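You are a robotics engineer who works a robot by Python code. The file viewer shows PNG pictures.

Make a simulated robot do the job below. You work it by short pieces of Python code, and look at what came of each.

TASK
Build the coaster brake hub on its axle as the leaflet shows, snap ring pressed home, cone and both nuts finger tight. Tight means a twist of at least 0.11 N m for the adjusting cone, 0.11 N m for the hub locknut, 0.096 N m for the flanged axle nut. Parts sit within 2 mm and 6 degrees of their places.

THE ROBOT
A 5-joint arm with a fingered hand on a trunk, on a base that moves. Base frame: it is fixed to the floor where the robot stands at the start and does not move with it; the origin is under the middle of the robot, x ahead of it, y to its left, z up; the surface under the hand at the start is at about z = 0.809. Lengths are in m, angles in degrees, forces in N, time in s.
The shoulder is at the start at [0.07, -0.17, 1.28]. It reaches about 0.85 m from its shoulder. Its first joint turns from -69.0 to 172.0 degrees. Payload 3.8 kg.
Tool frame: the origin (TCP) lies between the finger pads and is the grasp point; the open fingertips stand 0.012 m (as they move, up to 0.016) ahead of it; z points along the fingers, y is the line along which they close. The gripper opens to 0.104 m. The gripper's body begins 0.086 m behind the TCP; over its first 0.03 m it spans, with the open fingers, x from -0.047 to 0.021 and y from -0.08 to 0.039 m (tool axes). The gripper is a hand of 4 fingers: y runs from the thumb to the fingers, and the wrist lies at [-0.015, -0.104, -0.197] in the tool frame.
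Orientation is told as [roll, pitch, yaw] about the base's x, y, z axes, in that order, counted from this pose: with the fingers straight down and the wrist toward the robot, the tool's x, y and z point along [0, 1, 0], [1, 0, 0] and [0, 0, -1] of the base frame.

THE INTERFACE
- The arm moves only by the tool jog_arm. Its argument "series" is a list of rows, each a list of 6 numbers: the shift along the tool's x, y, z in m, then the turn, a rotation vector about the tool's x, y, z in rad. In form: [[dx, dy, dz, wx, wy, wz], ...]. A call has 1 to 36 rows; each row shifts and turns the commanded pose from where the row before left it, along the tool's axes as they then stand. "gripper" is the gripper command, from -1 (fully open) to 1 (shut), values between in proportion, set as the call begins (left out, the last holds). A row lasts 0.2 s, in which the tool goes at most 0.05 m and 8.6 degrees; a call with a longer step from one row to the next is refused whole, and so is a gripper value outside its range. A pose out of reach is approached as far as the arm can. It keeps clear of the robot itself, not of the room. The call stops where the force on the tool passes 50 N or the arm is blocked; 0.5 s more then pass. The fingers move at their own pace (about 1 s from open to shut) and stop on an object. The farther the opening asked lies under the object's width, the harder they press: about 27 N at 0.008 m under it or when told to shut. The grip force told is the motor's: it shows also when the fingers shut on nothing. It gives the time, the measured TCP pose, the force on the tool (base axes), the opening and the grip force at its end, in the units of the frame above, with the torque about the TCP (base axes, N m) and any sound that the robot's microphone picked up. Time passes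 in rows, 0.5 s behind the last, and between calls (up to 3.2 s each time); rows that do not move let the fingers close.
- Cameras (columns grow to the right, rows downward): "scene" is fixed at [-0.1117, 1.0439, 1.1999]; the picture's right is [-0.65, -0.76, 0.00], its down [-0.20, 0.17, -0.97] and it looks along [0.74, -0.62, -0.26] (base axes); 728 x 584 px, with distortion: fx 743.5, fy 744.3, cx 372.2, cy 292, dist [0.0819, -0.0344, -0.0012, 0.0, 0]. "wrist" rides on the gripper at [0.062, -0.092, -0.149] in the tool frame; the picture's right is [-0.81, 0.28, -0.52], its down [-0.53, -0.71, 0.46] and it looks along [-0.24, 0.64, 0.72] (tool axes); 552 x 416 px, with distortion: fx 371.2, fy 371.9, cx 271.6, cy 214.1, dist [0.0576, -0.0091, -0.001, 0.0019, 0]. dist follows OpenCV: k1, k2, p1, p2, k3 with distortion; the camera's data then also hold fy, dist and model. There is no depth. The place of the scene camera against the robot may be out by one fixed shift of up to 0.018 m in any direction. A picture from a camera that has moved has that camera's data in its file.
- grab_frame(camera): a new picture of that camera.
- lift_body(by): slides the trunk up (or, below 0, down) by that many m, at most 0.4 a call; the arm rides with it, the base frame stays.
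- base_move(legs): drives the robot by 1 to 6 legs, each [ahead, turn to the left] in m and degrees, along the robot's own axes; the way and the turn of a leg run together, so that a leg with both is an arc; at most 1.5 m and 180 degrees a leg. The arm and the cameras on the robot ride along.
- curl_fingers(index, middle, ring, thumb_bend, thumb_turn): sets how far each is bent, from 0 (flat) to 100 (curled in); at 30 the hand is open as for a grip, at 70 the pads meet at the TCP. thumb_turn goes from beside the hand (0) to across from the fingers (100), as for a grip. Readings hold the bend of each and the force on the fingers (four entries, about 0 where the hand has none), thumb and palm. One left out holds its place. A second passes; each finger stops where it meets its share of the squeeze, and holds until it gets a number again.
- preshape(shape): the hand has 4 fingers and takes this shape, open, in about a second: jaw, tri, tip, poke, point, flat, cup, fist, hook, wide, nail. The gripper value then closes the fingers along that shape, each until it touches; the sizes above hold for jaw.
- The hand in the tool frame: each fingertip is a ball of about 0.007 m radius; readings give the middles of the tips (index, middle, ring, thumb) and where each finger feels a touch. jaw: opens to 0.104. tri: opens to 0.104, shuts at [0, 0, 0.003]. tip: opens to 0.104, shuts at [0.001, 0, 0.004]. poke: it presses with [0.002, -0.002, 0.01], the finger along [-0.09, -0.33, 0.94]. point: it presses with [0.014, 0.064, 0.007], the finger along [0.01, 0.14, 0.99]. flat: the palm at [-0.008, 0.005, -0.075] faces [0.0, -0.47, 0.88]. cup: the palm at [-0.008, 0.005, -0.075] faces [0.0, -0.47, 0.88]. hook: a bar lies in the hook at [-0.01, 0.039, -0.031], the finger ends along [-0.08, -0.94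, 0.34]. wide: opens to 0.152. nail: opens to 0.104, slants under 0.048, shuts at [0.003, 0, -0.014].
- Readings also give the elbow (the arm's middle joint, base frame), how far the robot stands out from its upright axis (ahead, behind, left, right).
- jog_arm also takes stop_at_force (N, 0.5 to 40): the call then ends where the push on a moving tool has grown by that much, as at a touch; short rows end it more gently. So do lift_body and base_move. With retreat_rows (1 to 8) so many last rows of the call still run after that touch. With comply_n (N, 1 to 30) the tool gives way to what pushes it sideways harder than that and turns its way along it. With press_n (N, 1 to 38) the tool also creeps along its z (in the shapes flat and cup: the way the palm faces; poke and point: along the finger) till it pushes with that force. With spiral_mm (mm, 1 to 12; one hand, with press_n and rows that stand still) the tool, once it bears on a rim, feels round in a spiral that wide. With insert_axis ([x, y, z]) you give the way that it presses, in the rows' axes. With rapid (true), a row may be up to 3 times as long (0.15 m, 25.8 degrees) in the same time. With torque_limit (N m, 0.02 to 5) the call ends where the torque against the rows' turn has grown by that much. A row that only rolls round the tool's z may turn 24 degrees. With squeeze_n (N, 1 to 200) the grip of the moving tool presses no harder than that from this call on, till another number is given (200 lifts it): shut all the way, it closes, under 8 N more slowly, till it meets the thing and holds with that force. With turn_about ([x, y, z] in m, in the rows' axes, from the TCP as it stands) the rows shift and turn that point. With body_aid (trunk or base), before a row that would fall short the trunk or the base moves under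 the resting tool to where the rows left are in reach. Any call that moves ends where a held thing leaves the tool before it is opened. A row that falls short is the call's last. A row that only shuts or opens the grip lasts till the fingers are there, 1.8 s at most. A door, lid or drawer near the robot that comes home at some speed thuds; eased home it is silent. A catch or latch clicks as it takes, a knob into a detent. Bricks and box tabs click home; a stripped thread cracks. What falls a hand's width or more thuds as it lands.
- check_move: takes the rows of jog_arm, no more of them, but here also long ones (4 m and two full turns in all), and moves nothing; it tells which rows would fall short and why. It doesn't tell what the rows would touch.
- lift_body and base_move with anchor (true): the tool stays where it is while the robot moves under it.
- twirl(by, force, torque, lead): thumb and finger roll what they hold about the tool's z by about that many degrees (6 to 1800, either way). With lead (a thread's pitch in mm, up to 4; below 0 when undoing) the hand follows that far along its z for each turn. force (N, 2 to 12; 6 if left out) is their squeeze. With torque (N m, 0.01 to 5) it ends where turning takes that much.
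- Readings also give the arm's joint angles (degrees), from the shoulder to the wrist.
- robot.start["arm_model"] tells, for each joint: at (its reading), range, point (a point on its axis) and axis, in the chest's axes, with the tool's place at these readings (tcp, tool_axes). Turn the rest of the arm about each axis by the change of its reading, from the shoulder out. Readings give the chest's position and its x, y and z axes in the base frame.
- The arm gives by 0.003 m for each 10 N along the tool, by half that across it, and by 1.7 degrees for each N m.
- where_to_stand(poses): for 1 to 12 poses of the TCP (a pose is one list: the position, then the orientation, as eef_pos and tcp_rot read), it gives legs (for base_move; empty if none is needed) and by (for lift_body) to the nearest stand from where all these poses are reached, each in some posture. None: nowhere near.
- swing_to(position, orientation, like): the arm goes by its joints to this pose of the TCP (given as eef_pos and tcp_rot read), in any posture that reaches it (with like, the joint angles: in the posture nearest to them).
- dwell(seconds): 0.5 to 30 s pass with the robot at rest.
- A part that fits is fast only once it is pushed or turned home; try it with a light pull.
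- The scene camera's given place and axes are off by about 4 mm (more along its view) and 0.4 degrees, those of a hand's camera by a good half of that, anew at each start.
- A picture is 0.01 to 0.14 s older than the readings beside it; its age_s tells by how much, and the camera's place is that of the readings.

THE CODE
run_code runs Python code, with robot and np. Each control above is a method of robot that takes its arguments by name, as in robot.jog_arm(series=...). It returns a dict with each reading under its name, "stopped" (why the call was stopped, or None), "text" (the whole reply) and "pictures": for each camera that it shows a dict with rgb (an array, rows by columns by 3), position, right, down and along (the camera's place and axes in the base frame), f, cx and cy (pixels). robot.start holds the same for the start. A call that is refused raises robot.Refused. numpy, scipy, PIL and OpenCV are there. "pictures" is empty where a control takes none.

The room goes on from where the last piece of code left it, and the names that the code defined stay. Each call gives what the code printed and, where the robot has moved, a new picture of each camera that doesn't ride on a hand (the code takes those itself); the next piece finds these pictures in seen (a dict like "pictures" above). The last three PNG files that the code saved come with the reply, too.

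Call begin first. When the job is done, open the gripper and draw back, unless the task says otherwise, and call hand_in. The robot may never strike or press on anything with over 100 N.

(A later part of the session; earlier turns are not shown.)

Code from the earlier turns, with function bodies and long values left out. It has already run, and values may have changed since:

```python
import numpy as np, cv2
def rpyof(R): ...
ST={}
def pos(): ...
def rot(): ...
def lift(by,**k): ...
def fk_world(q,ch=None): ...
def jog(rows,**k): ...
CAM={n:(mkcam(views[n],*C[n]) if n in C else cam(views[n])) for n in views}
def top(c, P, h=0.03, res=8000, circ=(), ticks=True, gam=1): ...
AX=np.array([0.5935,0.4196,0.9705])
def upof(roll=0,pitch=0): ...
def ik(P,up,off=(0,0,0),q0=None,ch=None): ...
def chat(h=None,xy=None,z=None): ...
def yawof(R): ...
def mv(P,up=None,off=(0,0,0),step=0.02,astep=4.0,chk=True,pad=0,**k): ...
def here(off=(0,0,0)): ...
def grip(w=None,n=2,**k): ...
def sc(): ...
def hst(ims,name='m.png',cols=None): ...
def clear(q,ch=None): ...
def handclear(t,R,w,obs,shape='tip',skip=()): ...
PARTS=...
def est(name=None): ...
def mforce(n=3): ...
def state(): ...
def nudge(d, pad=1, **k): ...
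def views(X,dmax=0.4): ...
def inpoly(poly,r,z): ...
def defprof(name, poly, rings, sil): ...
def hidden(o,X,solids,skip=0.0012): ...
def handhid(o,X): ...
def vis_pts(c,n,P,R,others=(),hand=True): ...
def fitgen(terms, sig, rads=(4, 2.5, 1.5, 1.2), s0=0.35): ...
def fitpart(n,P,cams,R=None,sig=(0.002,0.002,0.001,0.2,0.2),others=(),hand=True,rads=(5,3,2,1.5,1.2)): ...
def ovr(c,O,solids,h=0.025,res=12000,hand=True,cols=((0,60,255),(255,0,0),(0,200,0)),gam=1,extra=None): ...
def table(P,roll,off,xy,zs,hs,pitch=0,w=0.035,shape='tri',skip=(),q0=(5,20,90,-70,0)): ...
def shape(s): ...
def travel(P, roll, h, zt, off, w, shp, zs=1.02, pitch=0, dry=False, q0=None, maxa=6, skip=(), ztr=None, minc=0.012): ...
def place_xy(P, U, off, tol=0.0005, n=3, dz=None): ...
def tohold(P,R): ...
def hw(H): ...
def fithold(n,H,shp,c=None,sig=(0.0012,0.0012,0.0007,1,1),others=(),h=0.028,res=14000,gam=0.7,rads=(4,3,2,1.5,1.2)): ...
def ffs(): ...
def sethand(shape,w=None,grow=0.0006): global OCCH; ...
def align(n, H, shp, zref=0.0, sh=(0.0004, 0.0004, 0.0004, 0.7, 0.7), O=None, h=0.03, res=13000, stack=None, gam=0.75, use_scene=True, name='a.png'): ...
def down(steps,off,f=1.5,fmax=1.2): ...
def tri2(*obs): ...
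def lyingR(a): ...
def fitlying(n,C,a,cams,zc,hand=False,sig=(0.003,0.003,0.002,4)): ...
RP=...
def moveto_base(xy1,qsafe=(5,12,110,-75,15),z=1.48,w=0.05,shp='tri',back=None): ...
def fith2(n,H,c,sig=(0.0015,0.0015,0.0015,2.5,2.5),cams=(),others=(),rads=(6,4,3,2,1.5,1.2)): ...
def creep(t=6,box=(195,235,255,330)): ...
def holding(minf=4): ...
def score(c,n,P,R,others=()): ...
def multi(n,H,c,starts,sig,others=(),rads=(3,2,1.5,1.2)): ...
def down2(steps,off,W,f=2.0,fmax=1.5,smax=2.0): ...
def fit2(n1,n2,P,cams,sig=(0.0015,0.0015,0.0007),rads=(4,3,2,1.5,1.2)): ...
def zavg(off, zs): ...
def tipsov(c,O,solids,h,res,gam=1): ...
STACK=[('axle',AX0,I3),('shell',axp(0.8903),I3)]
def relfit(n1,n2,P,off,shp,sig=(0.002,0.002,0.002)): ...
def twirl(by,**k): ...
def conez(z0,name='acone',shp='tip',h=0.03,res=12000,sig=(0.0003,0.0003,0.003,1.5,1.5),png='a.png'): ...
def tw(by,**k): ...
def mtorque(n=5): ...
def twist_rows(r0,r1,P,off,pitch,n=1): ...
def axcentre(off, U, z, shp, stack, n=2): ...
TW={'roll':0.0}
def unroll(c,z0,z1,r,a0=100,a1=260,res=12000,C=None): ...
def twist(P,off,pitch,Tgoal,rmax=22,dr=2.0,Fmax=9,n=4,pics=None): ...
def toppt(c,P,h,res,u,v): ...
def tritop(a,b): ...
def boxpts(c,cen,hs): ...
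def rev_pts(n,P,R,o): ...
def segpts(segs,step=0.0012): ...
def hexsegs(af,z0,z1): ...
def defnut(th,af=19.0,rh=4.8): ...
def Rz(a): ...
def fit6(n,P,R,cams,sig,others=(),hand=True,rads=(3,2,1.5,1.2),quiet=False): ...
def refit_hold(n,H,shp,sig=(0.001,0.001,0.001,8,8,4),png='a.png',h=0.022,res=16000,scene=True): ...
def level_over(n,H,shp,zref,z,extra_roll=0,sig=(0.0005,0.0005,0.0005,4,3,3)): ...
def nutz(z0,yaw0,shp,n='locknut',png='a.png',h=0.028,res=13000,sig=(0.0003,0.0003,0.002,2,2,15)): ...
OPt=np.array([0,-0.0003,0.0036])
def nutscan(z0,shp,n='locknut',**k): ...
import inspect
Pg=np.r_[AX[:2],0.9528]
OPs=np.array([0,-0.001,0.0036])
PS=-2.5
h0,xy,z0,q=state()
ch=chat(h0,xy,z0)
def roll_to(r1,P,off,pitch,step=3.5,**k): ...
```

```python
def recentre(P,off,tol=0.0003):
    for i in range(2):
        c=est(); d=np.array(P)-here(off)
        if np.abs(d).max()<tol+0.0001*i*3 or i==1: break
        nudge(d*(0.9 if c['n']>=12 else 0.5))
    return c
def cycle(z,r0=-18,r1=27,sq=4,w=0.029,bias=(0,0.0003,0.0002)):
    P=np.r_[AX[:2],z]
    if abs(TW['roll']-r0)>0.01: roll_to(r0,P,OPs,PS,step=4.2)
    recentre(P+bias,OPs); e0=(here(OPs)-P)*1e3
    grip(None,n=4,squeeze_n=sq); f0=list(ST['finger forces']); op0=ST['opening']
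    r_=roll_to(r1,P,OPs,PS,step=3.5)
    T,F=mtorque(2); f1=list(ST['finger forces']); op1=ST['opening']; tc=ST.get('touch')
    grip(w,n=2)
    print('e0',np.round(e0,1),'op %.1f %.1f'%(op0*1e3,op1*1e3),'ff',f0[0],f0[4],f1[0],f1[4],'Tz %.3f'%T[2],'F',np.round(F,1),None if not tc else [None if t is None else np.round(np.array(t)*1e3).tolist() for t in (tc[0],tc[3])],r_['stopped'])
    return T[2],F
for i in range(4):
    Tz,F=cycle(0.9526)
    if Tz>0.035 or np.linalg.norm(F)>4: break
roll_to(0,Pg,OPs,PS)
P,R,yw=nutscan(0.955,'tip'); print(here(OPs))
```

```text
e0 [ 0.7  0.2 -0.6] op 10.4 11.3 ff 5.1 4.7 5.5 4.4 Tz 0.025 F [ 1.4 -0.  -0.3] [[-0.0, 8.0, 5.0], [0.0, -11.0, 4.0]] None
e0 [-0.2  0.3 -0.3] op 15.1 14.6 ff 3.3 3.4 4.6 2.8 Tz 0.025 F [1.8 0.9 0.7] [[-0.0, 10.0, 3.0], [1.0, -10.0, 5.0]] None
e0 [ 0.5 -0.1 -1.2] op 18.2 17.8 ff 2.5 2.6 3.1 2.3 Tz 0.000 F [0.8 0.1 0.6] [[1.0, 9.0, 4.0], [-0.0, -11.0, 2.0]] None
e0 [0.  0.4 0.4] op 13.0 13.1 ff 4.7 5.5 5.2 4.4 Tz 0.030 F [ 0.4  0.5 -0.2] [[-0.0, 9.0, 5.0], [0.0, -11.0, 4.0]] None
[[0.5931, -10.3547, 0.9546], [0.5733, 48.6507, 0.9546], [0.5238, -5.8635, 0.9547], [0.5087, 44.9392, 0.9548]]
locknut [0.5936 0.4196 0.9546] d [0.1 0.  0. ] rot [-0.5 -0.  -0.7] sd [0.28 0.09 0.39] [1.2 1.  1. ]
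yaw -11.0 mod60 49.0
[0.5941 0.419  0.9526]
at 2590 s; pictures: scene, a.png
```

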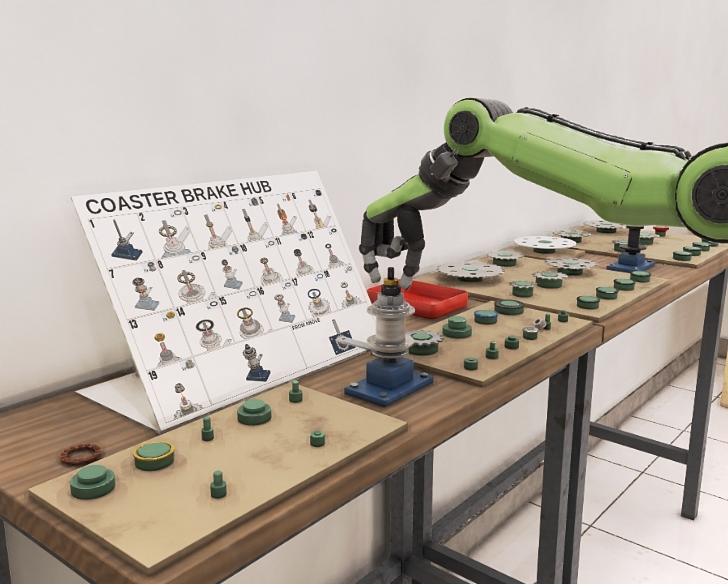

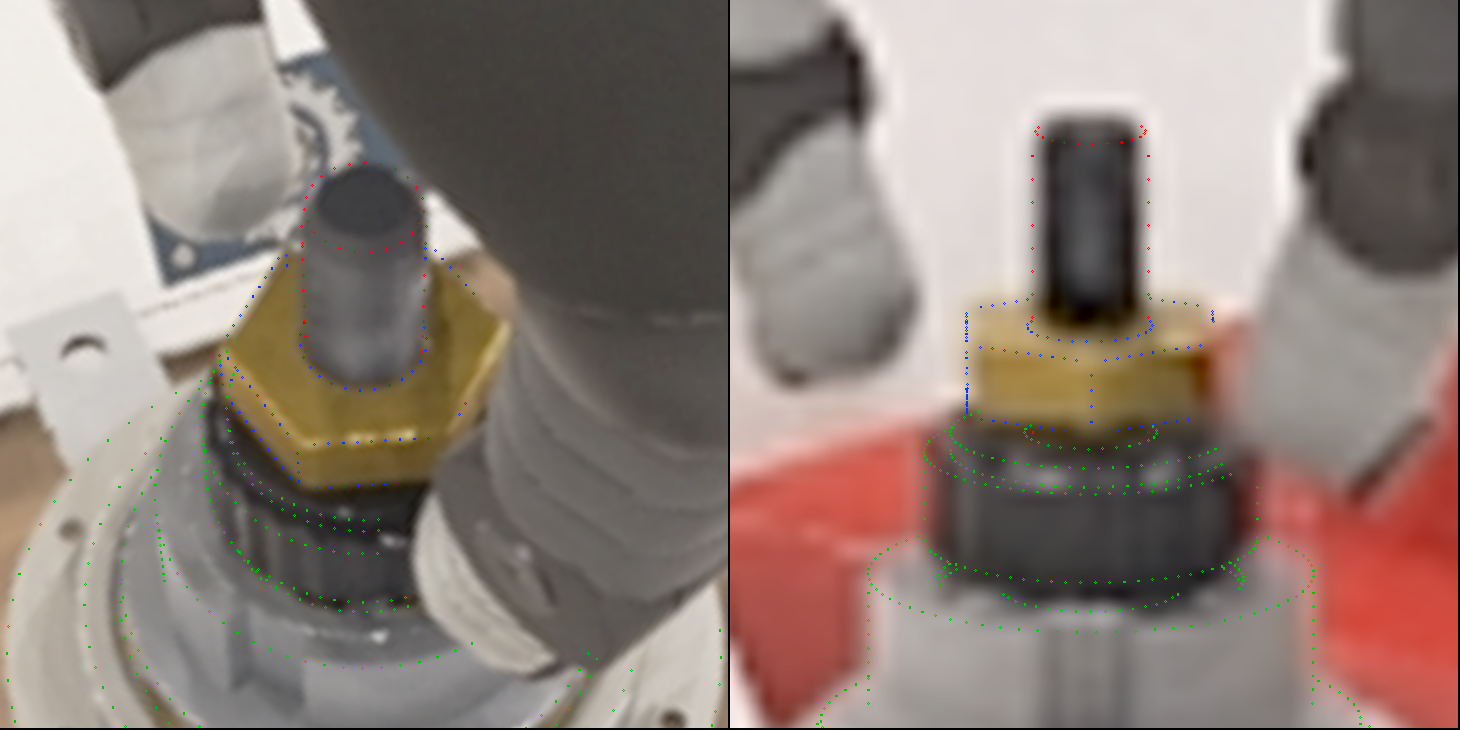

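```python
for i in range(7):
    Tz,F=cycle(0.9524 if i<3 else 0.9520,bias=(0.0002,0.0003,0.0004))
    if Tz>0.055 or np.linalg.norm(F)>4: break
roll_to(0,Pg,OPs,PS)
P,R,yw=nutscan(0.953,'tip'); print(here(OPs))
```

```text
e0 [0.2 0.4 0.2] op 14.4 14.8 ff 4.3 5.0 5.3 4.1 Tz 0.000 F [1.2 0.6 0.2] [[-1.0, 10.0, 5.0], [1.0, -10.0, 4.0]] None
e0 [-1.2  0.3  0.4] op 16.9 17.3 ff 4.4 3.1 4.6 3.0 Tz 0.000 F [1.5 1.2 0.1] [[-2.0, 10.0, 2.0], [1.0, -12.0, 3.0]] None
e0 [-0.3  0.2  0.5] op 19.8 19.1 ff 2.1 2.2 2.9 2.3 Tz 0.050 F [ 0.4 -0.3  0.5] [[0.0, 10.0, 2.0], [2.0, -10.0, 3.0]] None
e0 [-0.2  0.4  0.7] op 15.7 15.6 ff 4.6 3.2 4.7 3.0 Tz 0.015 F [2.1 1.  0.1] [[-0.0, 9.0, 4.0], [2.0, -11.0, 4.0]] None
e0 [-0.9 -0.1  0.2] op 15.5 16.5 ff 3.5 4.1 3.7 4.1 Tz 0.000 F [-0.2  0.4  0.1] [[1.0, 10.0, 2.0], [1.0, -10.0, 4.0]] None
e0 [-0.4 -0.2  1. ] op 16.6 15.3 ff 2.2 4.0 3.3 3.8 Tz -0.010 F [-0.9  0.7 -0.1] [[-2.0, 11.0, 4.0], [1.0, -11.0, 5.0]] None
e0 [ 0.6  0.  -0.3] op 17.0 13.1 ff 3.0 4.4 3.5 4.0 Tz 0.030 F [-0.4  0.1  0.3] [[-2.0, 9.0, 5.0], [1.0, -10.0, 4.0]] None
[[0.5334, 56.2101, 0.954], [0.5331, -3.4603, 0.954], [0.5288, -2.7411, 0.954], [0.3608, 44.9659, 0.9543]]
locknut [0.5936 0.4196 0.9541] d [0.1 0.  0.1] rot [0.4 0.8 0.2] sd [0.28 0.09 0.41] [1.3 1.2 1.3]
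yaw 56.4 mod60 56.4
[0.5941 0.4204 0.9529]
at 2664 s; pictures: scene, a.png
```

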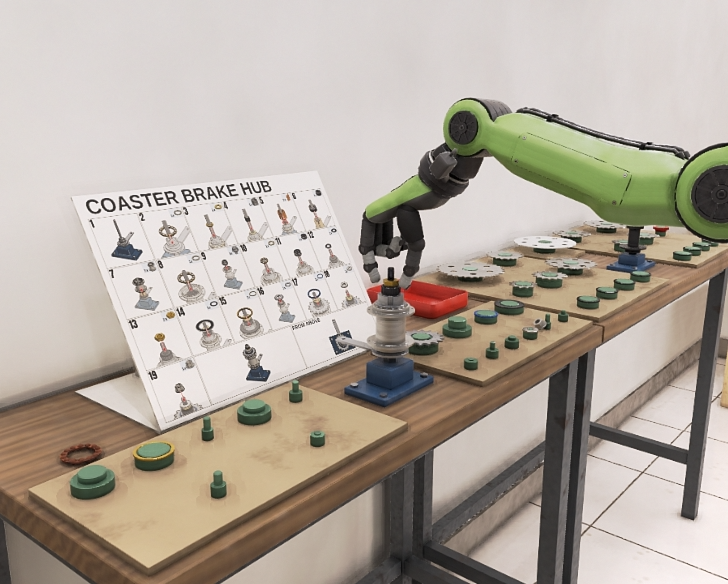

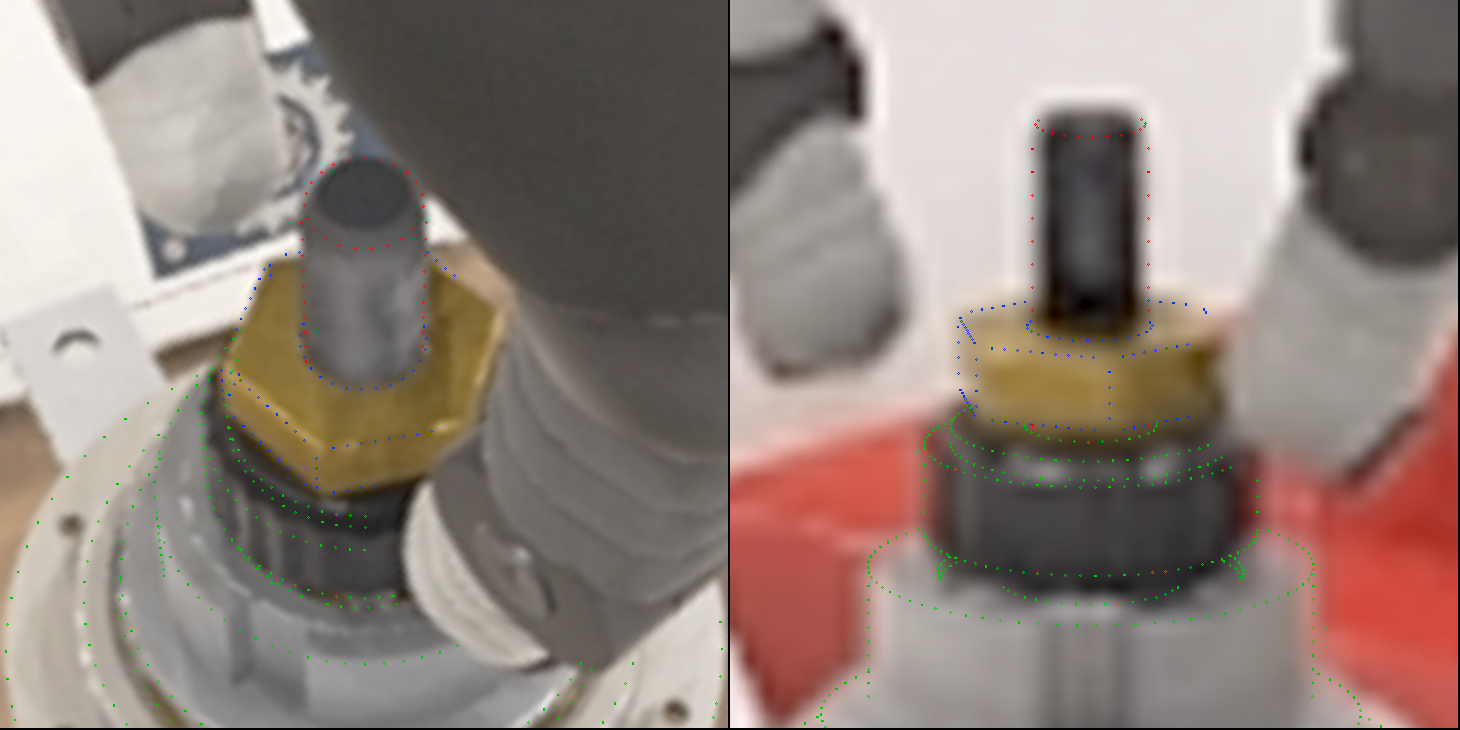

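```python
def nutq(z0,shp='tip',n='locknut',c=None):
    c=est() if c is None else c; sethand(shp,w=max(ST['opening'],0.02)); out=[]
    for y in (0,15,30,45):
        try:
            P,R=fit6(n,np.r_[AX[:2],z0],Rz(y),[c],(0.0003,0.0003,0.001,0.5,0.5,12),others=STACK,quiet=True)
            out.append((score(c,n,P,R,list(STACK)),np.degrees(np.arctan2(R[1,0],R[0,0]))%60,P[2]))
        except Exception as e: pass
    out.sort(reverse=True); return out[0],c
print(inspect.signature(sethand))
ims=[]
def obs(tag):
    o,c=nutq(0.954); print(tag,'psi %.1f'%yawof(rot()),'nut %.1f z %.4f sc %.2f'%(o[1],o[2],o[0]),ST['finger forces'][0],ST['finger forces'][4],ST['opening'])
    ims.append(top(c,np.r_[AX[:2],0.954],0.02,10000))
P=np.r_[AX[:2],0.952]
roll_to(-18,P,OPs,PS); recentre(P+(0.0002,0.0003,0.0002),OPs); obs('start')
grip(None,n=4,squeeze_n=8); obs('closed')
for r1 in (-7,4,15,27):
    roll_to(r1,P,OPs,PS); print(mtorque(2)); obs('roll %d'%r1)
grip(0.029,n=2); obs('open')
roll_to(0,P,OPs,PS); obs('back')
hst(ims,'a.png',cols=4)
```

```text
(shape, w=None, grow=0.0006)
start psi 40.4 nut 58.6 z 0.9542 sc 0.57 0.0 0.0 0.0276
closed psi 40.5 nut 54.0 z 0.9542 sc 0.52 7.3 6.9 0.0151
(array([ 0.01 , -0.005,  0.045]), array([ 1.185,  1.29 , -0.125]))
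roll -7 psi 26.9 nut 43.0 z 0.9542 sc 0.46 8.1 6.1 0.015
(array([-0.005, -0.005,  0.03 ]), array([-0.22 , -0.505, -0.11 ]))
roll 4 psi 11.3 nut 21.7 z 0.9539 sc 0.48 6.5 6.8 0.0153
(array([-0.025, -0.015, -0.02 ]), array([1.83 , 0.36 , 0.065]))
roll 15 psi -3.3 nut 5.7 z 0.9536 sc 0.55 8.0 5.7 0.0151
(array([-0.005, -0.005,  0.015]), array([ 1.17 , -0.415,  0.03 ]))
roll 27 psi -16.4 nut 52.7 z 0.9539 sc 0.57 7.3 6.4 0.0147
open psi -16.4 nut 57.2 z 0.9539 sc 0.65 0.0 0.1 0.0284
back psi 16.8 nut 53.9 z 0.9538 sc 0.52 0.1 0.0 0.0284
at 2681 s; pictures: scene, a.png
```

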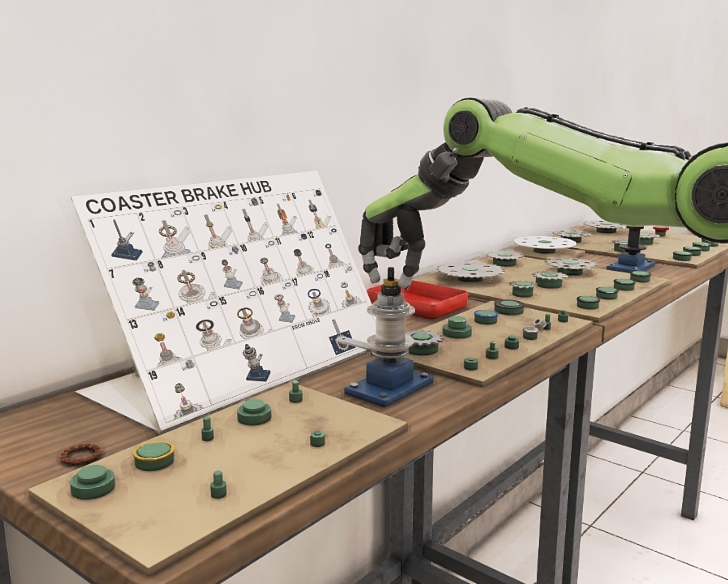

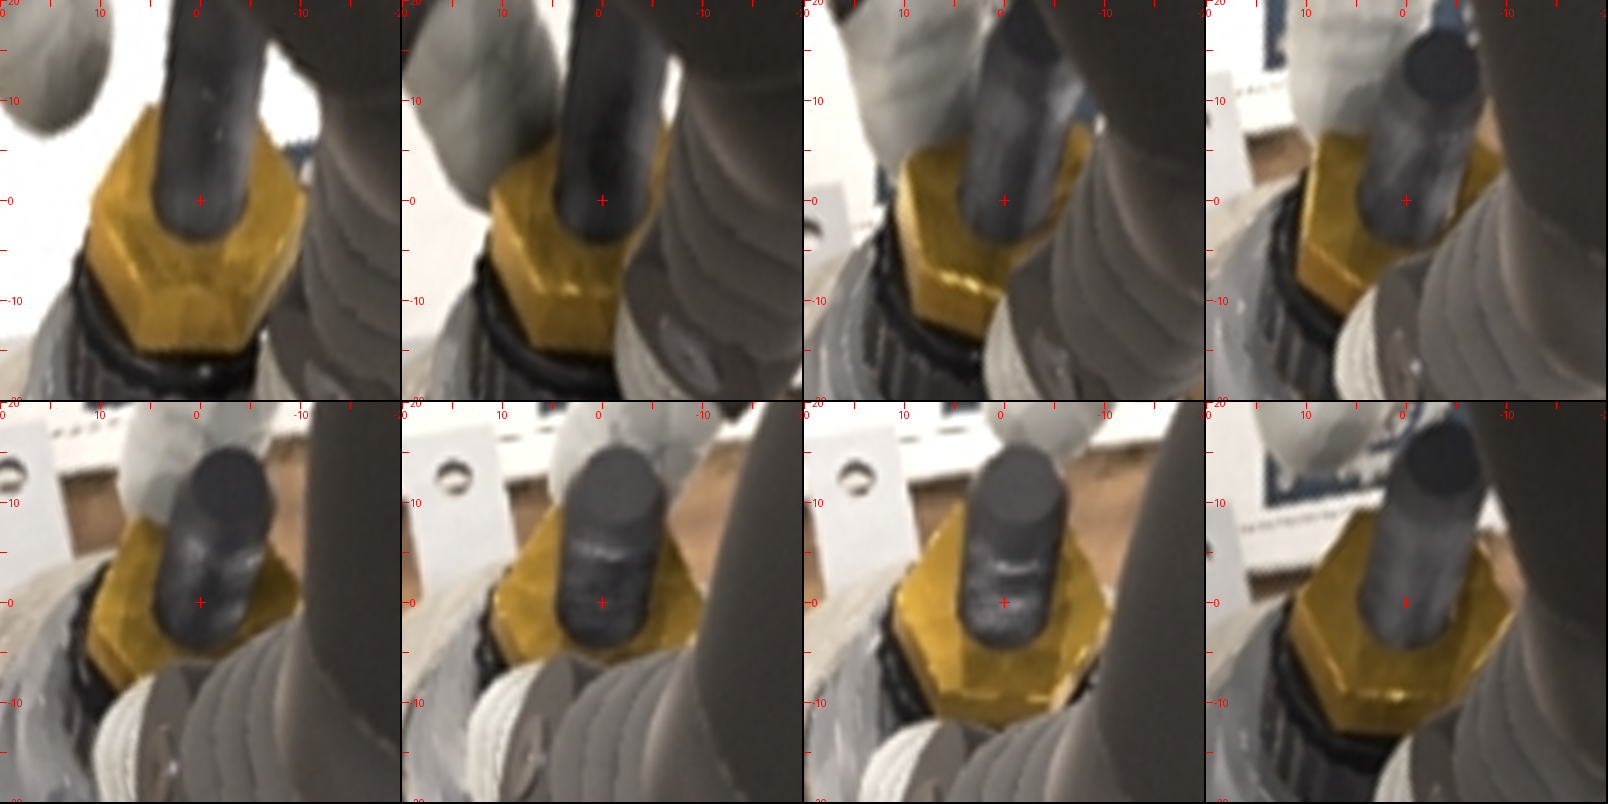

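```python
def cycle2(z,z0,sq=8,r0=-18,r1=27,w=0.029,n='locknut',bias=(0.0003,0.0003,0.0002)):
    P=np.r_[AX[:2],z]
    if abs(TW['roll']-r0)>0.01: roll_to(r0,P,OPs,PS,step=4.2)
    c=recentre(P+bias,OPs); o0,_=nutq(z0,n=n,c=c)
    grip(None,n=4,squeeze_n=sq)
    rm=(r0+r1)/2
    roll_to(rm,P,OPs,PS); T1,F1=mtorque(2); om,_=nutq(z0,n=n); pm=yawof(rot())
    if T1[2]<0.09 and np.linalg.norm(F1)<5:
        roll_to(r1,P,OPs,PS)
    T,F=mtorque(2); f1=list(ST['finger forces']); op1=ST['opening']
    grip(w,n=2); o1,_=nutq(z0,n=n)
    print('nut %.0f -> %.0f (psi %.0f) -> %.0f  z %.4f %.4f'%(o0[1],om[1],pm,o1[1],o0[2],o1[2]),'Tz %.3f %.3f'%(T1[2],T[2]),'F',np.round(F1,1),np.round(F,1),'op %.1f'%(op1*1e3),f1[0],f1[4])
    follow=(o0[1]-om[1])%60
    return max(T1[2],T[2]),follow,o1[2]
zn=0.9538
for i in range(8):
    Tz,fo,z1=cycle2(0.9519,zn); zn=0.5*(zn-0.00025)+0.5*z1
    if Tz>0.065 or not (18<fo<48): break
roll_to(0,Pg,OPs,PS)
P,R,yw=nutscan(zn,'tip'); print(here(OPs))
```

```text
nut 56 -> 22 (psi 10) -> 58  z 0.9541 0.9535 Tz 0.000 0.015 F [1.6 0.9 0. ] [ 1.2 -1.2  0.8] op 15.9 7.1 5.9
nut 59 -> 21 (psi 11) -> 53  z 0.9539 0.9533 Tz 0.025 0.015 F [-0.5  0.2 -0.9] [-1.7 -0.9  5.9] op 11.3 5.2 12.2
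nut 56 -> 18 (psi 10) -> 54  z 0.9536 0.9533 Tz 0.005 0.010 F [ 0.3 -0.2 -0.1] [ 2.3  0.4 -0.2] op 14.3 8.7 6.3
nut 55 -> 22 (psi 11) -> 19  z 0.9535 0.9532 Tz 0.040 0.065 F [-0.4 -0.4  0.3] [-4.2 -4.1  9.2] op 15.5 3.2 19.1
nut 19 -> 21 (psi 10) -> 8  z 0.9534 0.9530 Tz 0.050 0.025 F [2.5 1.2 0.1] [2.8 2.6 2.2] op 13.8 9.1 7.6
[[0.5597, 8.7604, 0.9536], [0.5567, 8.581, 0.9535], [0.3292, 17.3296, 0.9537], [0.2998, 48.6865, 0.9534]]
locknut [0.5935 0.4199 0.9536] d [-0.   0.3  0.1] rot [-1.9 -0.2 -0.1] sd [0.26 0.09 0.38] [1.  1.  0.7]
yaw 8.6 mod60 8.6
[0.5932 0.419  0.9515]
at 2749 s; pictures: scene, a.png
```

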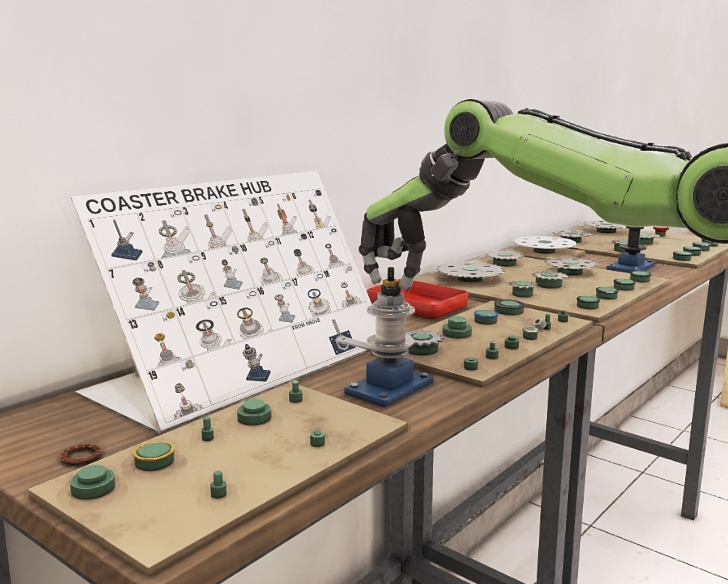

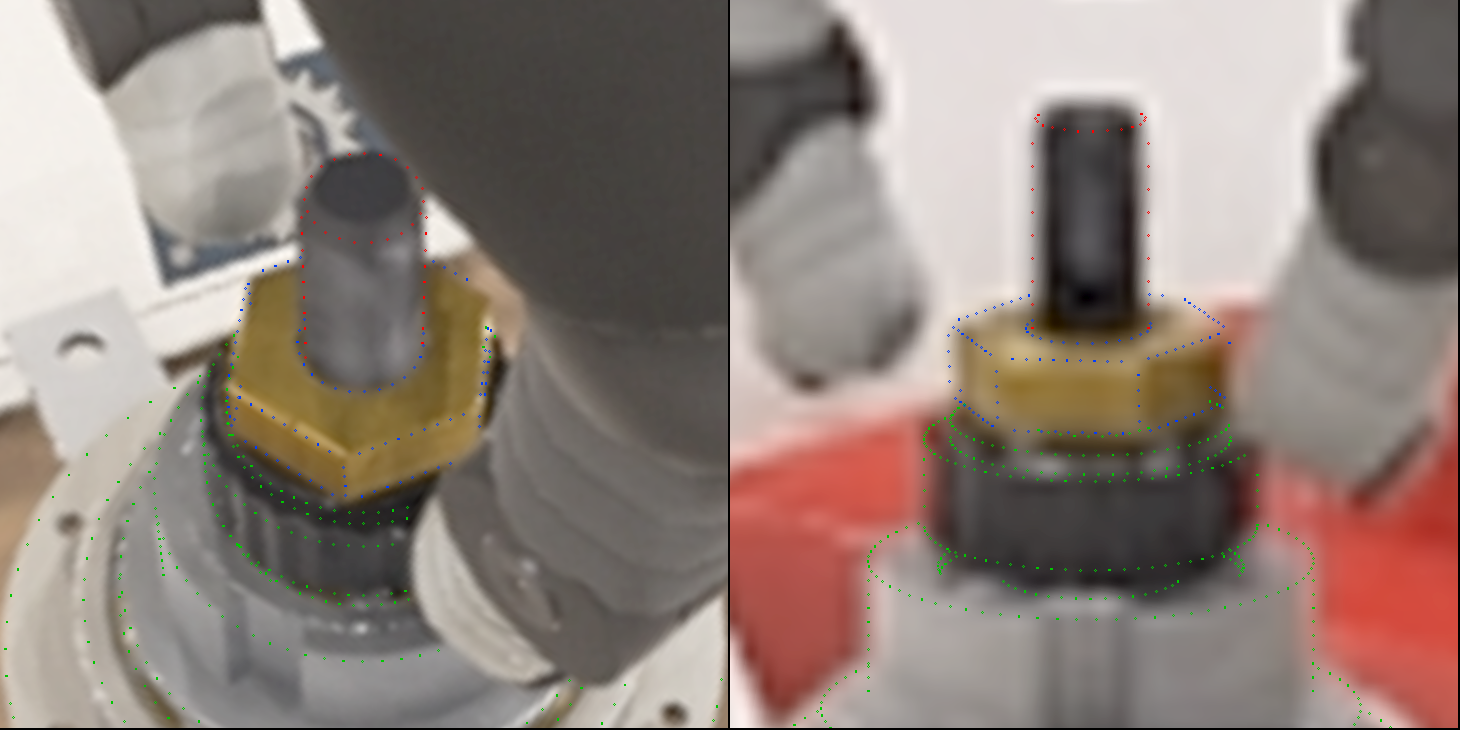

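```python
c=est(); sethand('tip')
Pc_,_=fitpart('acone',np.r_[AX[:2],0.945],[c],others=STACK[:3]+[('locknut',P,R)],sig=(0.0002,0.0002,0.002,0.3,0.3))
Pd_,_=fitpart('driver',np.r_[AX[:2],0.935],[c],others=STACK[:2]+[STACK[4],('locknut',P,R)],sig=(0.0003,0.0003,0.002,0.3,0.3))
Pq=np.r_[AX[:2],0.9525]
roll_to(2,Pq,OPs,PS); recentre(Pq+(0.0003,0.0003,0),OPs); print(here(OPs))
grip(None,n=4,squeeze_n=10); print(mforce(),ST['finger forces'],ST.get('touch'),ST['opening'])
def twist2(P,off,pitch,Tgoal,rmax,dr,z0,n='locknut',shp='tip',Fmax=7,nn=3):
    log=[]
    while TW['roll']<rmax-1e-6:
        r_=jog(twist_rows(TW['roll'],TW['roll']+dr,P,off,pitch)+[[0]*6]); TW['roll']+=dr; T0=r_['ft_torque'][2]
        T,F=mtorque(nn); Ta=T-np.cross(np.array(P)-pos(),F)
        o,c=nutq(z0,shp,n); tc=ST.get('touch') or [None]*4
        print('roll %.1f psi %.1f nut %.1f Tz %.3f (%.2f)'%(TW['roll'],yawof(rot()),o[1],Ta[2],T0),'F',np.round(F,1),ST['finger forces'][:2],ST['finger forces'][4],'op %.1f'%(ST['opening']*1e3),[np.round(np.array(t)*1e3,1).tolist() for t in tc if t is not None])
        log.append(Ta[2])
        if Ta[2]>=Tgoal or np.linalg.norm(F)>Fmax or r_['stopped']: break
        if max(log)>0.08 and Ta[2]<max(log)-0.06: break
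    return log
log=twist2(Pq,OPs,PS,0.15,18,2.0,0.9535)
```

```text
acone [0.5935 0.4196 0.9464] d [ 0.  -0.   1.4] sd [0.2  0.08 0.35] tilt [0.  0.1]
driver [0.5934 0.4198 0.9357] d [-0.1  0.2  0.7] sd [0.27 0.08 0.46] tilt [0.2 0.2]
[0.5942 0.4204 0.9522]
[-0.05  0.44 -0.03] [8.8, 0.0, 0.2, 0.0, 9.2, 0.0] [[0.0016, 0.0077, 0.0038], None, None, [0.0009, -0.0105, 0.0024]] 0.0161
roll 4.0 psi 11.5 nut 10.5 Tz -0.025 (0.02) F [-1.1 -0.6  3.7] [4.4, 0.1] 15.9 op 13.7 [[-4.4, 8.5, 8.2], [-2.4, -9.6, 9.2]]
roll 6.0 psi 8.6 nut 4.4 Tz 0.010 (0.05) F [-1.7 -0.8  6.1] [5.3, 0.0] 10.7 op 14.3 [[-3.7, 7.2, 8.8], [-2.9, -10.2, 7.6]]
roll 8.0 psi 5.6 nut 7.8 Tz 0.020 (0.01) F [-1.3  0.4  6. ] [5.5, 0.0] 10.4 op 14.4 [[-3.7, 7.6, 9.7], [-2.9, -10.3, 8.0]]
roll 10.0 psi 3.1 nut 8.4 Tz 0.029 (0.03) F [-1.5  0.4  5.8] [5.8, 0.0] 10.0 op 14.4 [[-3.5, 8.5, 10.0], [-3.9, -10.7, 7.5]]
roll 12.0 psi 0.4 nut 7.1 Tz 0.022 (0.07) F [-1.8 -1.8  6. ] [5.3, 0.0] 11.2 op 14.4 [[-4.0, 8.3, 8.3], [-3.5, -10.3, 8.2]]
roll 14.0 psi -2.2 nut 7.0 Tz 0.072 (0.07) F [-1.7 -1.4  5.7] [5.3, 0.0] 13.7 op 14.4 [[-3.8, 7.4, 9.3], [-2.0, -10.8, 7.7]]
roll 16.0 psi -4.4 nut 10.0 Tz 0.109 (0.11) F [-0.9 -1.1  6.3] [6.0, 0.0] 15.4 op 14.7 [[-4.3, 9.5, 9.2], [-2.1, -10.7, 8.7]]
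roll 18.0 psi -7.0 nut 6.8 Tz 0.111 (0.11) F [-0.9 -1.8  5.7] [6.1, 0.0] 18.1 op 14.7 [[-3.8, 8.3, 8.8], [-2.5, -10.9, 7.7]]
at 2770 s; pictures: scene
```

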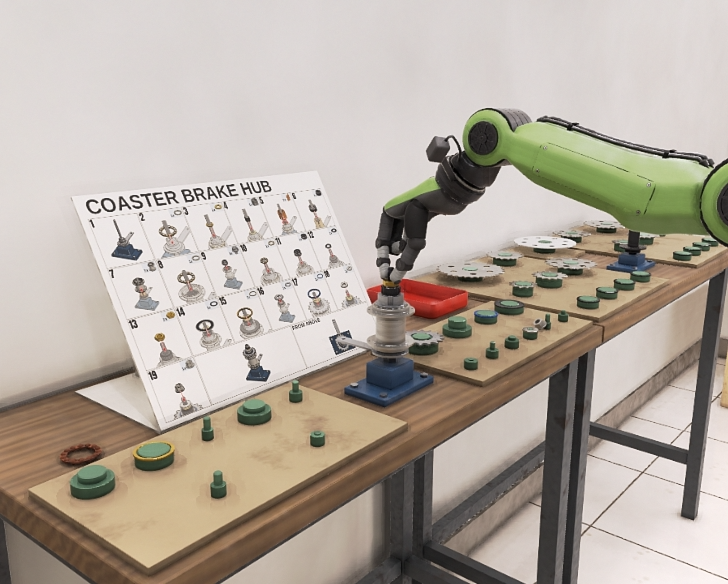

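```python
grip(None,n=3,squeeze_n=3)
grip(0.03,n=4); print(ST['finger forces'],mforce())
roll_to(0,Pq,OPs,PS)
P,R,yw=nutscan(0.9535,'tip',png='b.png')
lift(0.035,stop_at_force=3)
shape('nail'); grip(0.028,n=3); print(ST['fingertips'])
ONn=np.array([0.0023,-0.0007,-0.0066]); PN=0.0   # nail-edge point
h0,xy,z0,q=state(); ch=chat(h0,xy,z0-0.03)
for roll in (-4,0,4,8,12,16):
    q1,e,R1=ik(np.r_[AX[:2],0.9485],upof(roll,PN),ONn,q,ch); p,R_=fk_world(q1,ch)
    print(roll,round(yawof(R1),1),handclear(p,R_,0.028,PARTS,'nail',())[:3])
```

```text
[0.1, 0.1, 0.1, 0.0, 0.0, 0.0] [ 0.1  -0.07  0.52]
[[0.5734, 9.2445, 0.9533], [0.5726, 9.1092, 0.9533], [0.307, 45.2785, 0.9536], [0.301, 24.6568, 0.9536]]
locknut [0.5937 0.4199 0.9533] d [ 0.2  0.3 -0. ] rot [-1.1  0.8 -0.1] sd [0.27 0.09 0.4 ] [1.1 1.  0.9]
yaw 9.2 mod60 9.2
[[0.0024, 0.0217, -0.0145], [-0.0088, -0.0033, -0.0471], [-0.0249, -0.007, -0.0556], [0.0021, -0.021, -0.0147]]
-4 22.0 [(-0.6, 'middle0', 'axle'), (-0.6, 'middle1', 'axle'), (6.0, 'thumb0', 'hub3')]
0 16.1 [(0.4, 'middle0', 'axle'), (0.4, 'middle1', 'axle'), (6.0, 'thumb0', 'hub3')]
4 10.2 [(1.6, 'middle0', 'axle'), (1.6, 'middle1', 'axle'), (5.9, 'thumb0', 'hub3')]
8 4.5 [(2.9, 'middle0', 'axle'), (2.9, 'middle1', 'axle'), (5.9, 'thumb0', 'hub3')]
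12 -1.0 [(4.3, 'middle0', 'axle'), (4.3, 'middle1', 'axle'), (5.8, 'thumb0', 'hub3')]
16 -6.2 [(5.7, 'thumb0', 'hub3'), (5.8, 'middle0', 'axle'), (5.8, 'middle1', 'axle')]
at 2783 s; pictures: scene, b.png
```

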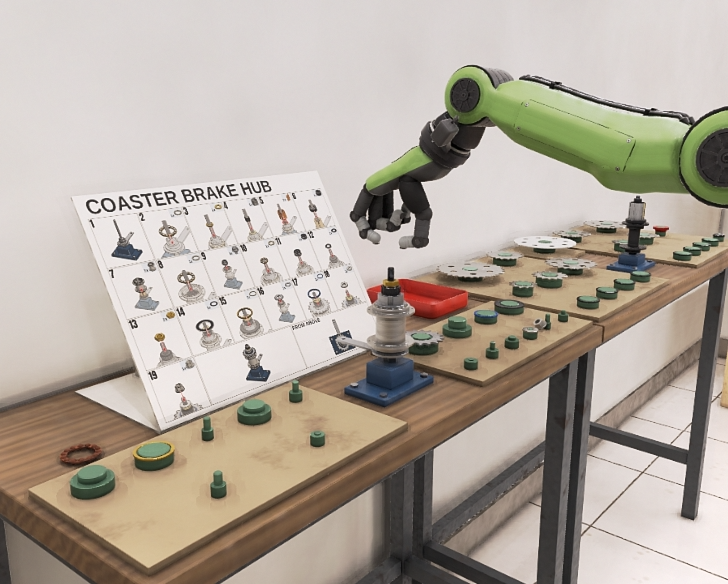

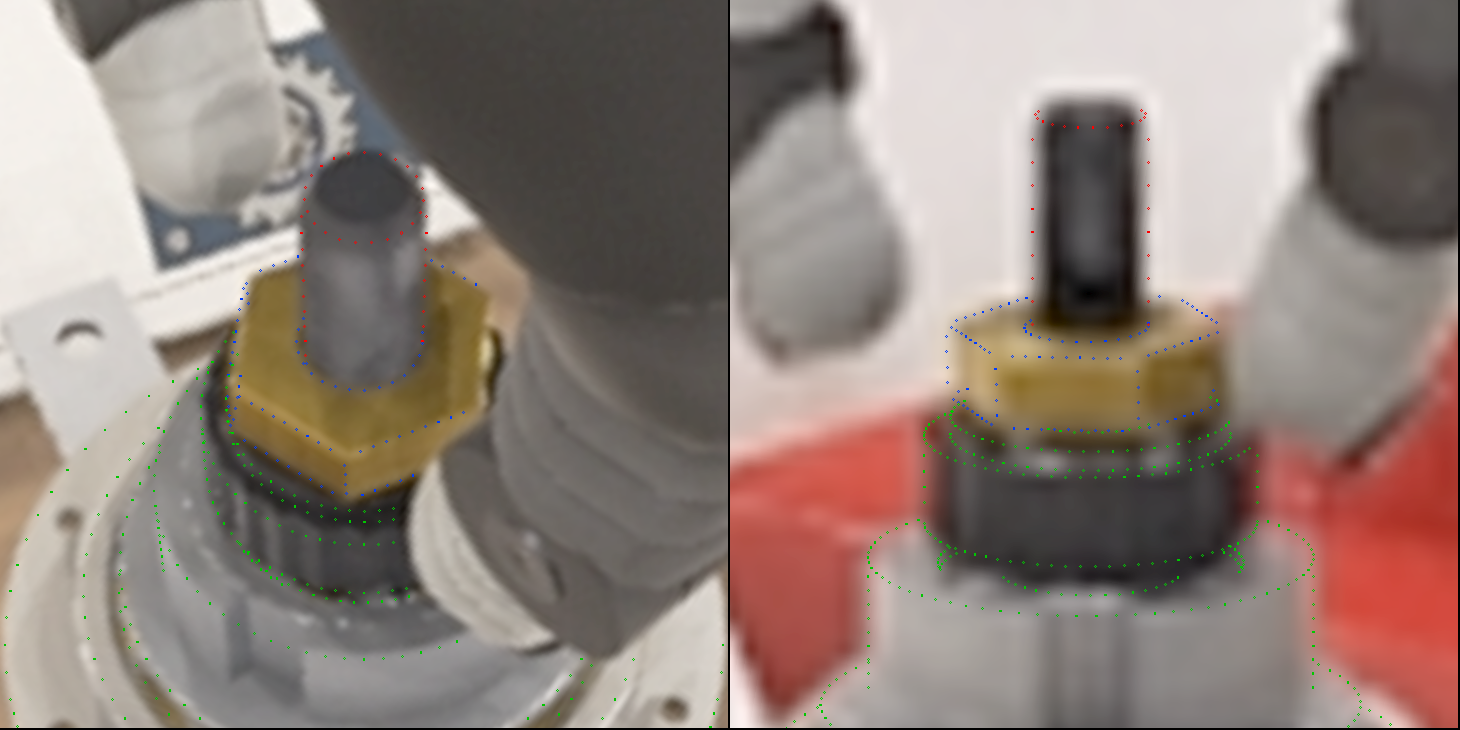

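```python
TW['roll']=3.0; Un=upof(3.0,PN)
est(); mv(np.r_[AX[:2],0.982],Un,ONn,1)
c=place_xy(np.r_[AX[:2],0.982],Un,ONn)
m=zavg(ONn,[0.015,0.008,0.005])
Pq=np.r_[AX[:2],0.9500]
recentre(Pq,ONn); print(here(ONn),rpyof(rot()),mforce(),ST['finger forces'])
grip(None,n=5,squeeze_n=5); print(mforce(),ST['finger forces'],ST.get('touch'),ST['opening'],ST['fingertips'])
grip(None,n=4,squeeze_n=14); print(mforce(),ST['finger forces'],ST.get('touch'),ST['opening'],ST['fingertips'])
c=est(); s_=sc(); O=np.r_[AX[:2],0.951]; print(here(ONn))
hst([ovr(c,O,[],0.028,13000,gam=0.7),ovr(s_,O,[],0.028,13000,gam=0.7)],'a.png')
```

```text
avg [0.5937 0.4193 0.9539] [0.2 0.1 0. ]
[0.5936 0.4197 0.951 ] [ 3.  -0.1 12. ] [-0.23  0.06  0.18] [0.0, 0.0, 0.0, 0.1, 0.0, 0.1]
[ 0.49 -0.16 -0.12] [4.4, 0.0, 0.0, 0.1, 4.2, 0.1] [[-0.0012, 0.0096, -0.0079], None, None, [-0.0013, -0.0102, -0.0083]] 0.014 [[0.003, 0.014, -0.0128], [-0.0097, -0.0029, -0.0575], [-0.0251, -0.0052, -0.0631], [0.0034, -0.0154, -0.015]]
[ 0.35 -0.09  1.05] [12.4, 0.0, 0.0, 0.1, 11.8, 0.0] [[-0.0025, 0.0091, -0.0068], None, None, [-0.0019, -0.0095, -0.0075]] 0.0128 [[0.003, 0.014, -0.0128], [-0.0092, -0.0033, -0.0584], [-0.0252, -0.0043, -0.0669], [0.0017, -0.016, -0.0151]]
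[0.5936 0.4196 0.9512]
at 2793 s; pictures: scene, a.png
```

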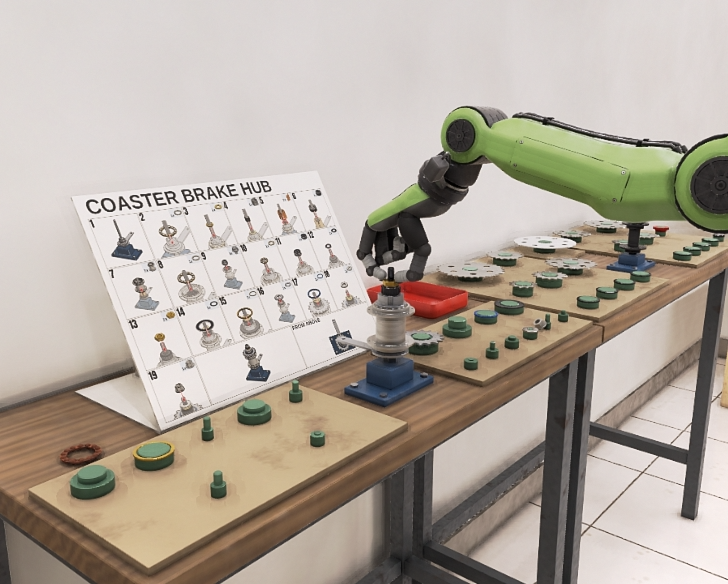

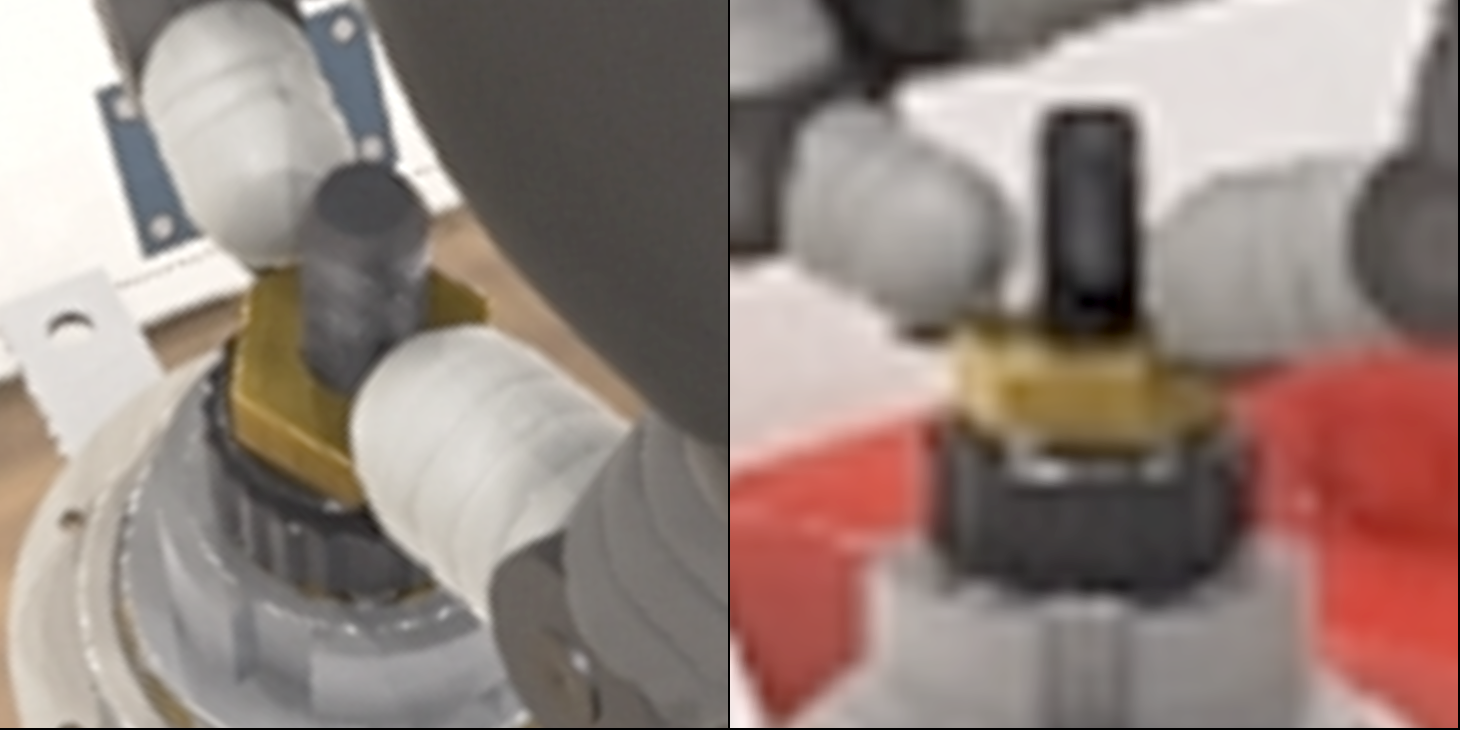

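```python
Pq=np.r_[AX[:2],0.951]
log=twist2(Pq,ONn,PN,0.155,15,1.5,0.9533,shp='nail')
c=est(); s_=sc(); O=np.r_[AX[:2],0.951]; print(here(ONn))
hst([ovr(c,O,[],0.028,13000,gam=0.7),ovr(s_,O,[],0.028,13000,gam=0.7)],'a.png')
```

```text
roll 4.5 psi 9.9 nut 9.3 Tz 0.029 (0.05) F [ 0.3 -0.6  0.7] [12.4, 0.0] 12.2 op 12.7 [[-1.8, 9.3, -6.8], [-1.9, -9.6, -6.4]]
roll 6.0 psi 7.6 nut 7.9 Tz 0.052 (0.06) F [0.2 1.1 0.5] [12.7, 0.0] 12.5 op 12.4 [[-1.7, 9.1, -7.8], [-1.8, -10.2, -6.9]]
roll 7.5 psi 5.5 nut 10.4 Tz 0.080 (0.08) F [2.1 1.4 2.3] [14.0, 0.1] 11.5 op 12.9 [[-0.6, 9.3, -7.0], [-2.4, -10.0, -7.0]]
roll 9.0 psi 3.6 nut 8.5 Tz 0.092 (0.09) F [1.1 0.8 2.7] [13.6, 0.1] 12.7 op 13.0 [[-1.7, 9.5, -7.4], [-1.7, -9.4, -7.2]]
roll 10.5 psi 1.3 nut 8.0 Tz 0.154 (0.13) F [0.  0.4 3.2] [13.7, 0.0] 13.6 op 12.5 [[-1.3, 8.7, -6.5], [2.7, -11.1, -7.9]]
roll 12.0 psi -0.7 nut 5.7 Tz 0.181 (0.16) F [ 3.  -0.7  0.9] [14.7, 0.1] 11.7 op 12.5 [[-1.0, 8.6, -7.0], [3.9, -11.3, -6.4]]
[0.5942 0.4202 0.9516]
at 2805 s; pictures: scene, a.png
```

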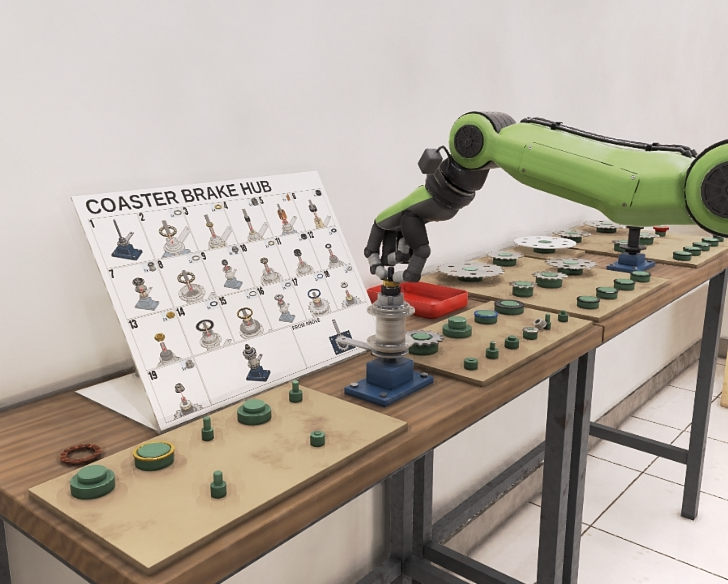

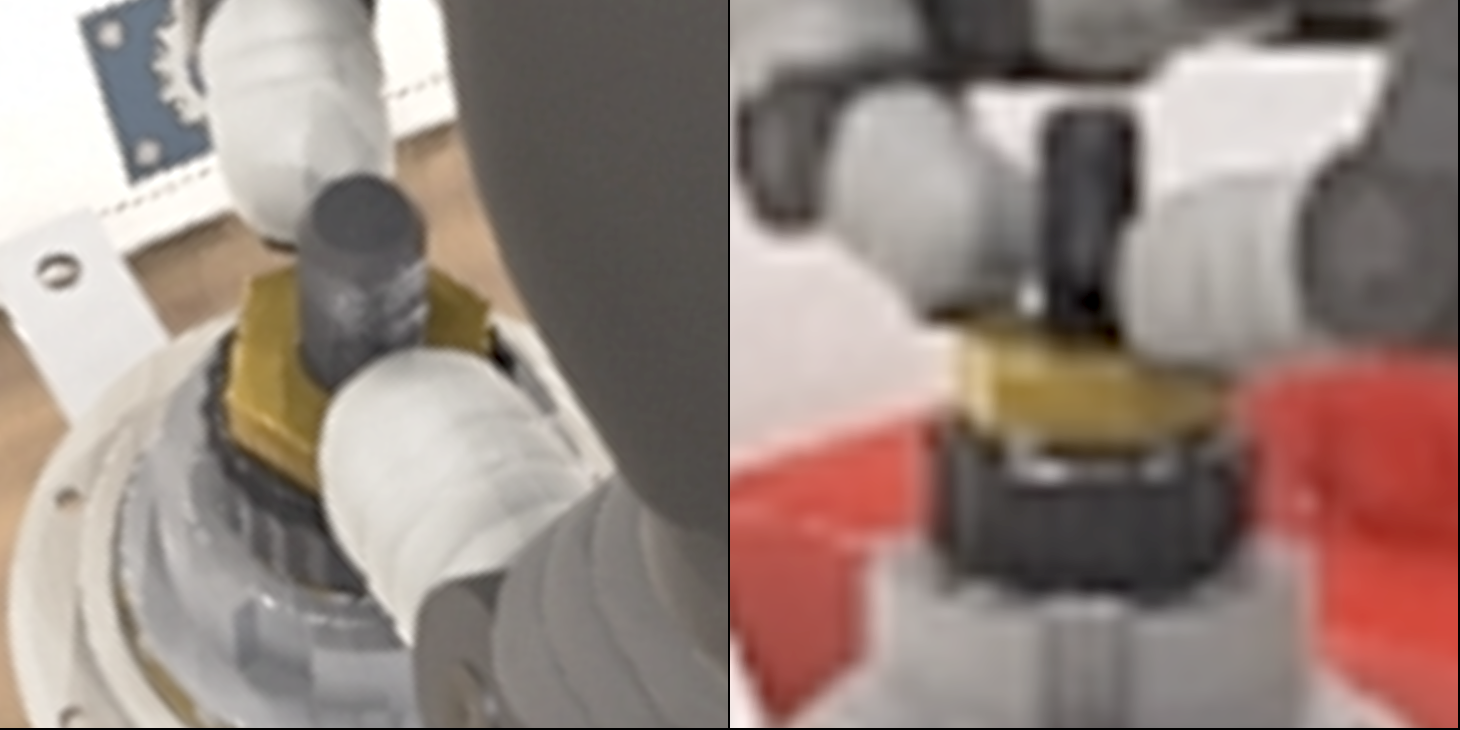

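```python
print(mtorque(6))
grip(None,n=3,squeeze_n=3)
grip(0.03,n=4); print(ST['finger forces'],mforce())
lift(0.03,stop_at_force=3)
roll_to(0,np.r_[AX[:2],0.981],ONn,PN)
shape('tri'); grip(0.06,n=3)
P,R,yw=nutscan(0.953,'tri')
STACK.append(('locknut',np.r_[AX[:2],0.9525],R))
PARTS['hub4']=(AX[0],AX[1],0.011,0.953)
print(views(RP['cap'])[:6])
ims=[ovr(CAM[k],RP['cap'],[],0.04,7000,gam=0.7) for k in ('bw1','r6','s7')]+[ovr(sc(),RP['cap'],[],0.04,7000,gam=0.7)]
hst(ims,'b.png',cols=4)
```

```text
(array([-0.0283, -0.0067,  0.1667]), array([ 2.9067, -0.4217,  1.29  ]))
[0.2, 0.0, 0.0, 0.0, 0.0, 0.0] [ 0.12 -0.08 -0.42]
[[0.629, 7.0125, 0.9534], [0.6288, 6.7158, 0.9534], [0.2897, 49.0938, 0.9534], [0.2861, 32.2571, 0.9534]]
locknut [0.5935 0.4196 0.9534] d [-0. -0.  0.] rot [-0.6 -0.8 -0.3] sd [0.25 0.09 0.48] [0.9 1.1 0.8]
yaw 6.7 mod60 6.7
[(np.float64(0.226), 'bw1', [215.0, 194.0]), (np.float64(0.304), 'r6', [191.0, 132.0]), (np.float64(0.323), 's6', [252.0, 168.0]), (np.float64(0.332), 's7', [191.0, 74.0]), (np.float64(0.341), 'r4', [304.0, 230.0]), (np.float64(0.346), 'r3', [304.0, 321.0])]
at 2818 s; pictures: scene, a.png, b.png
```

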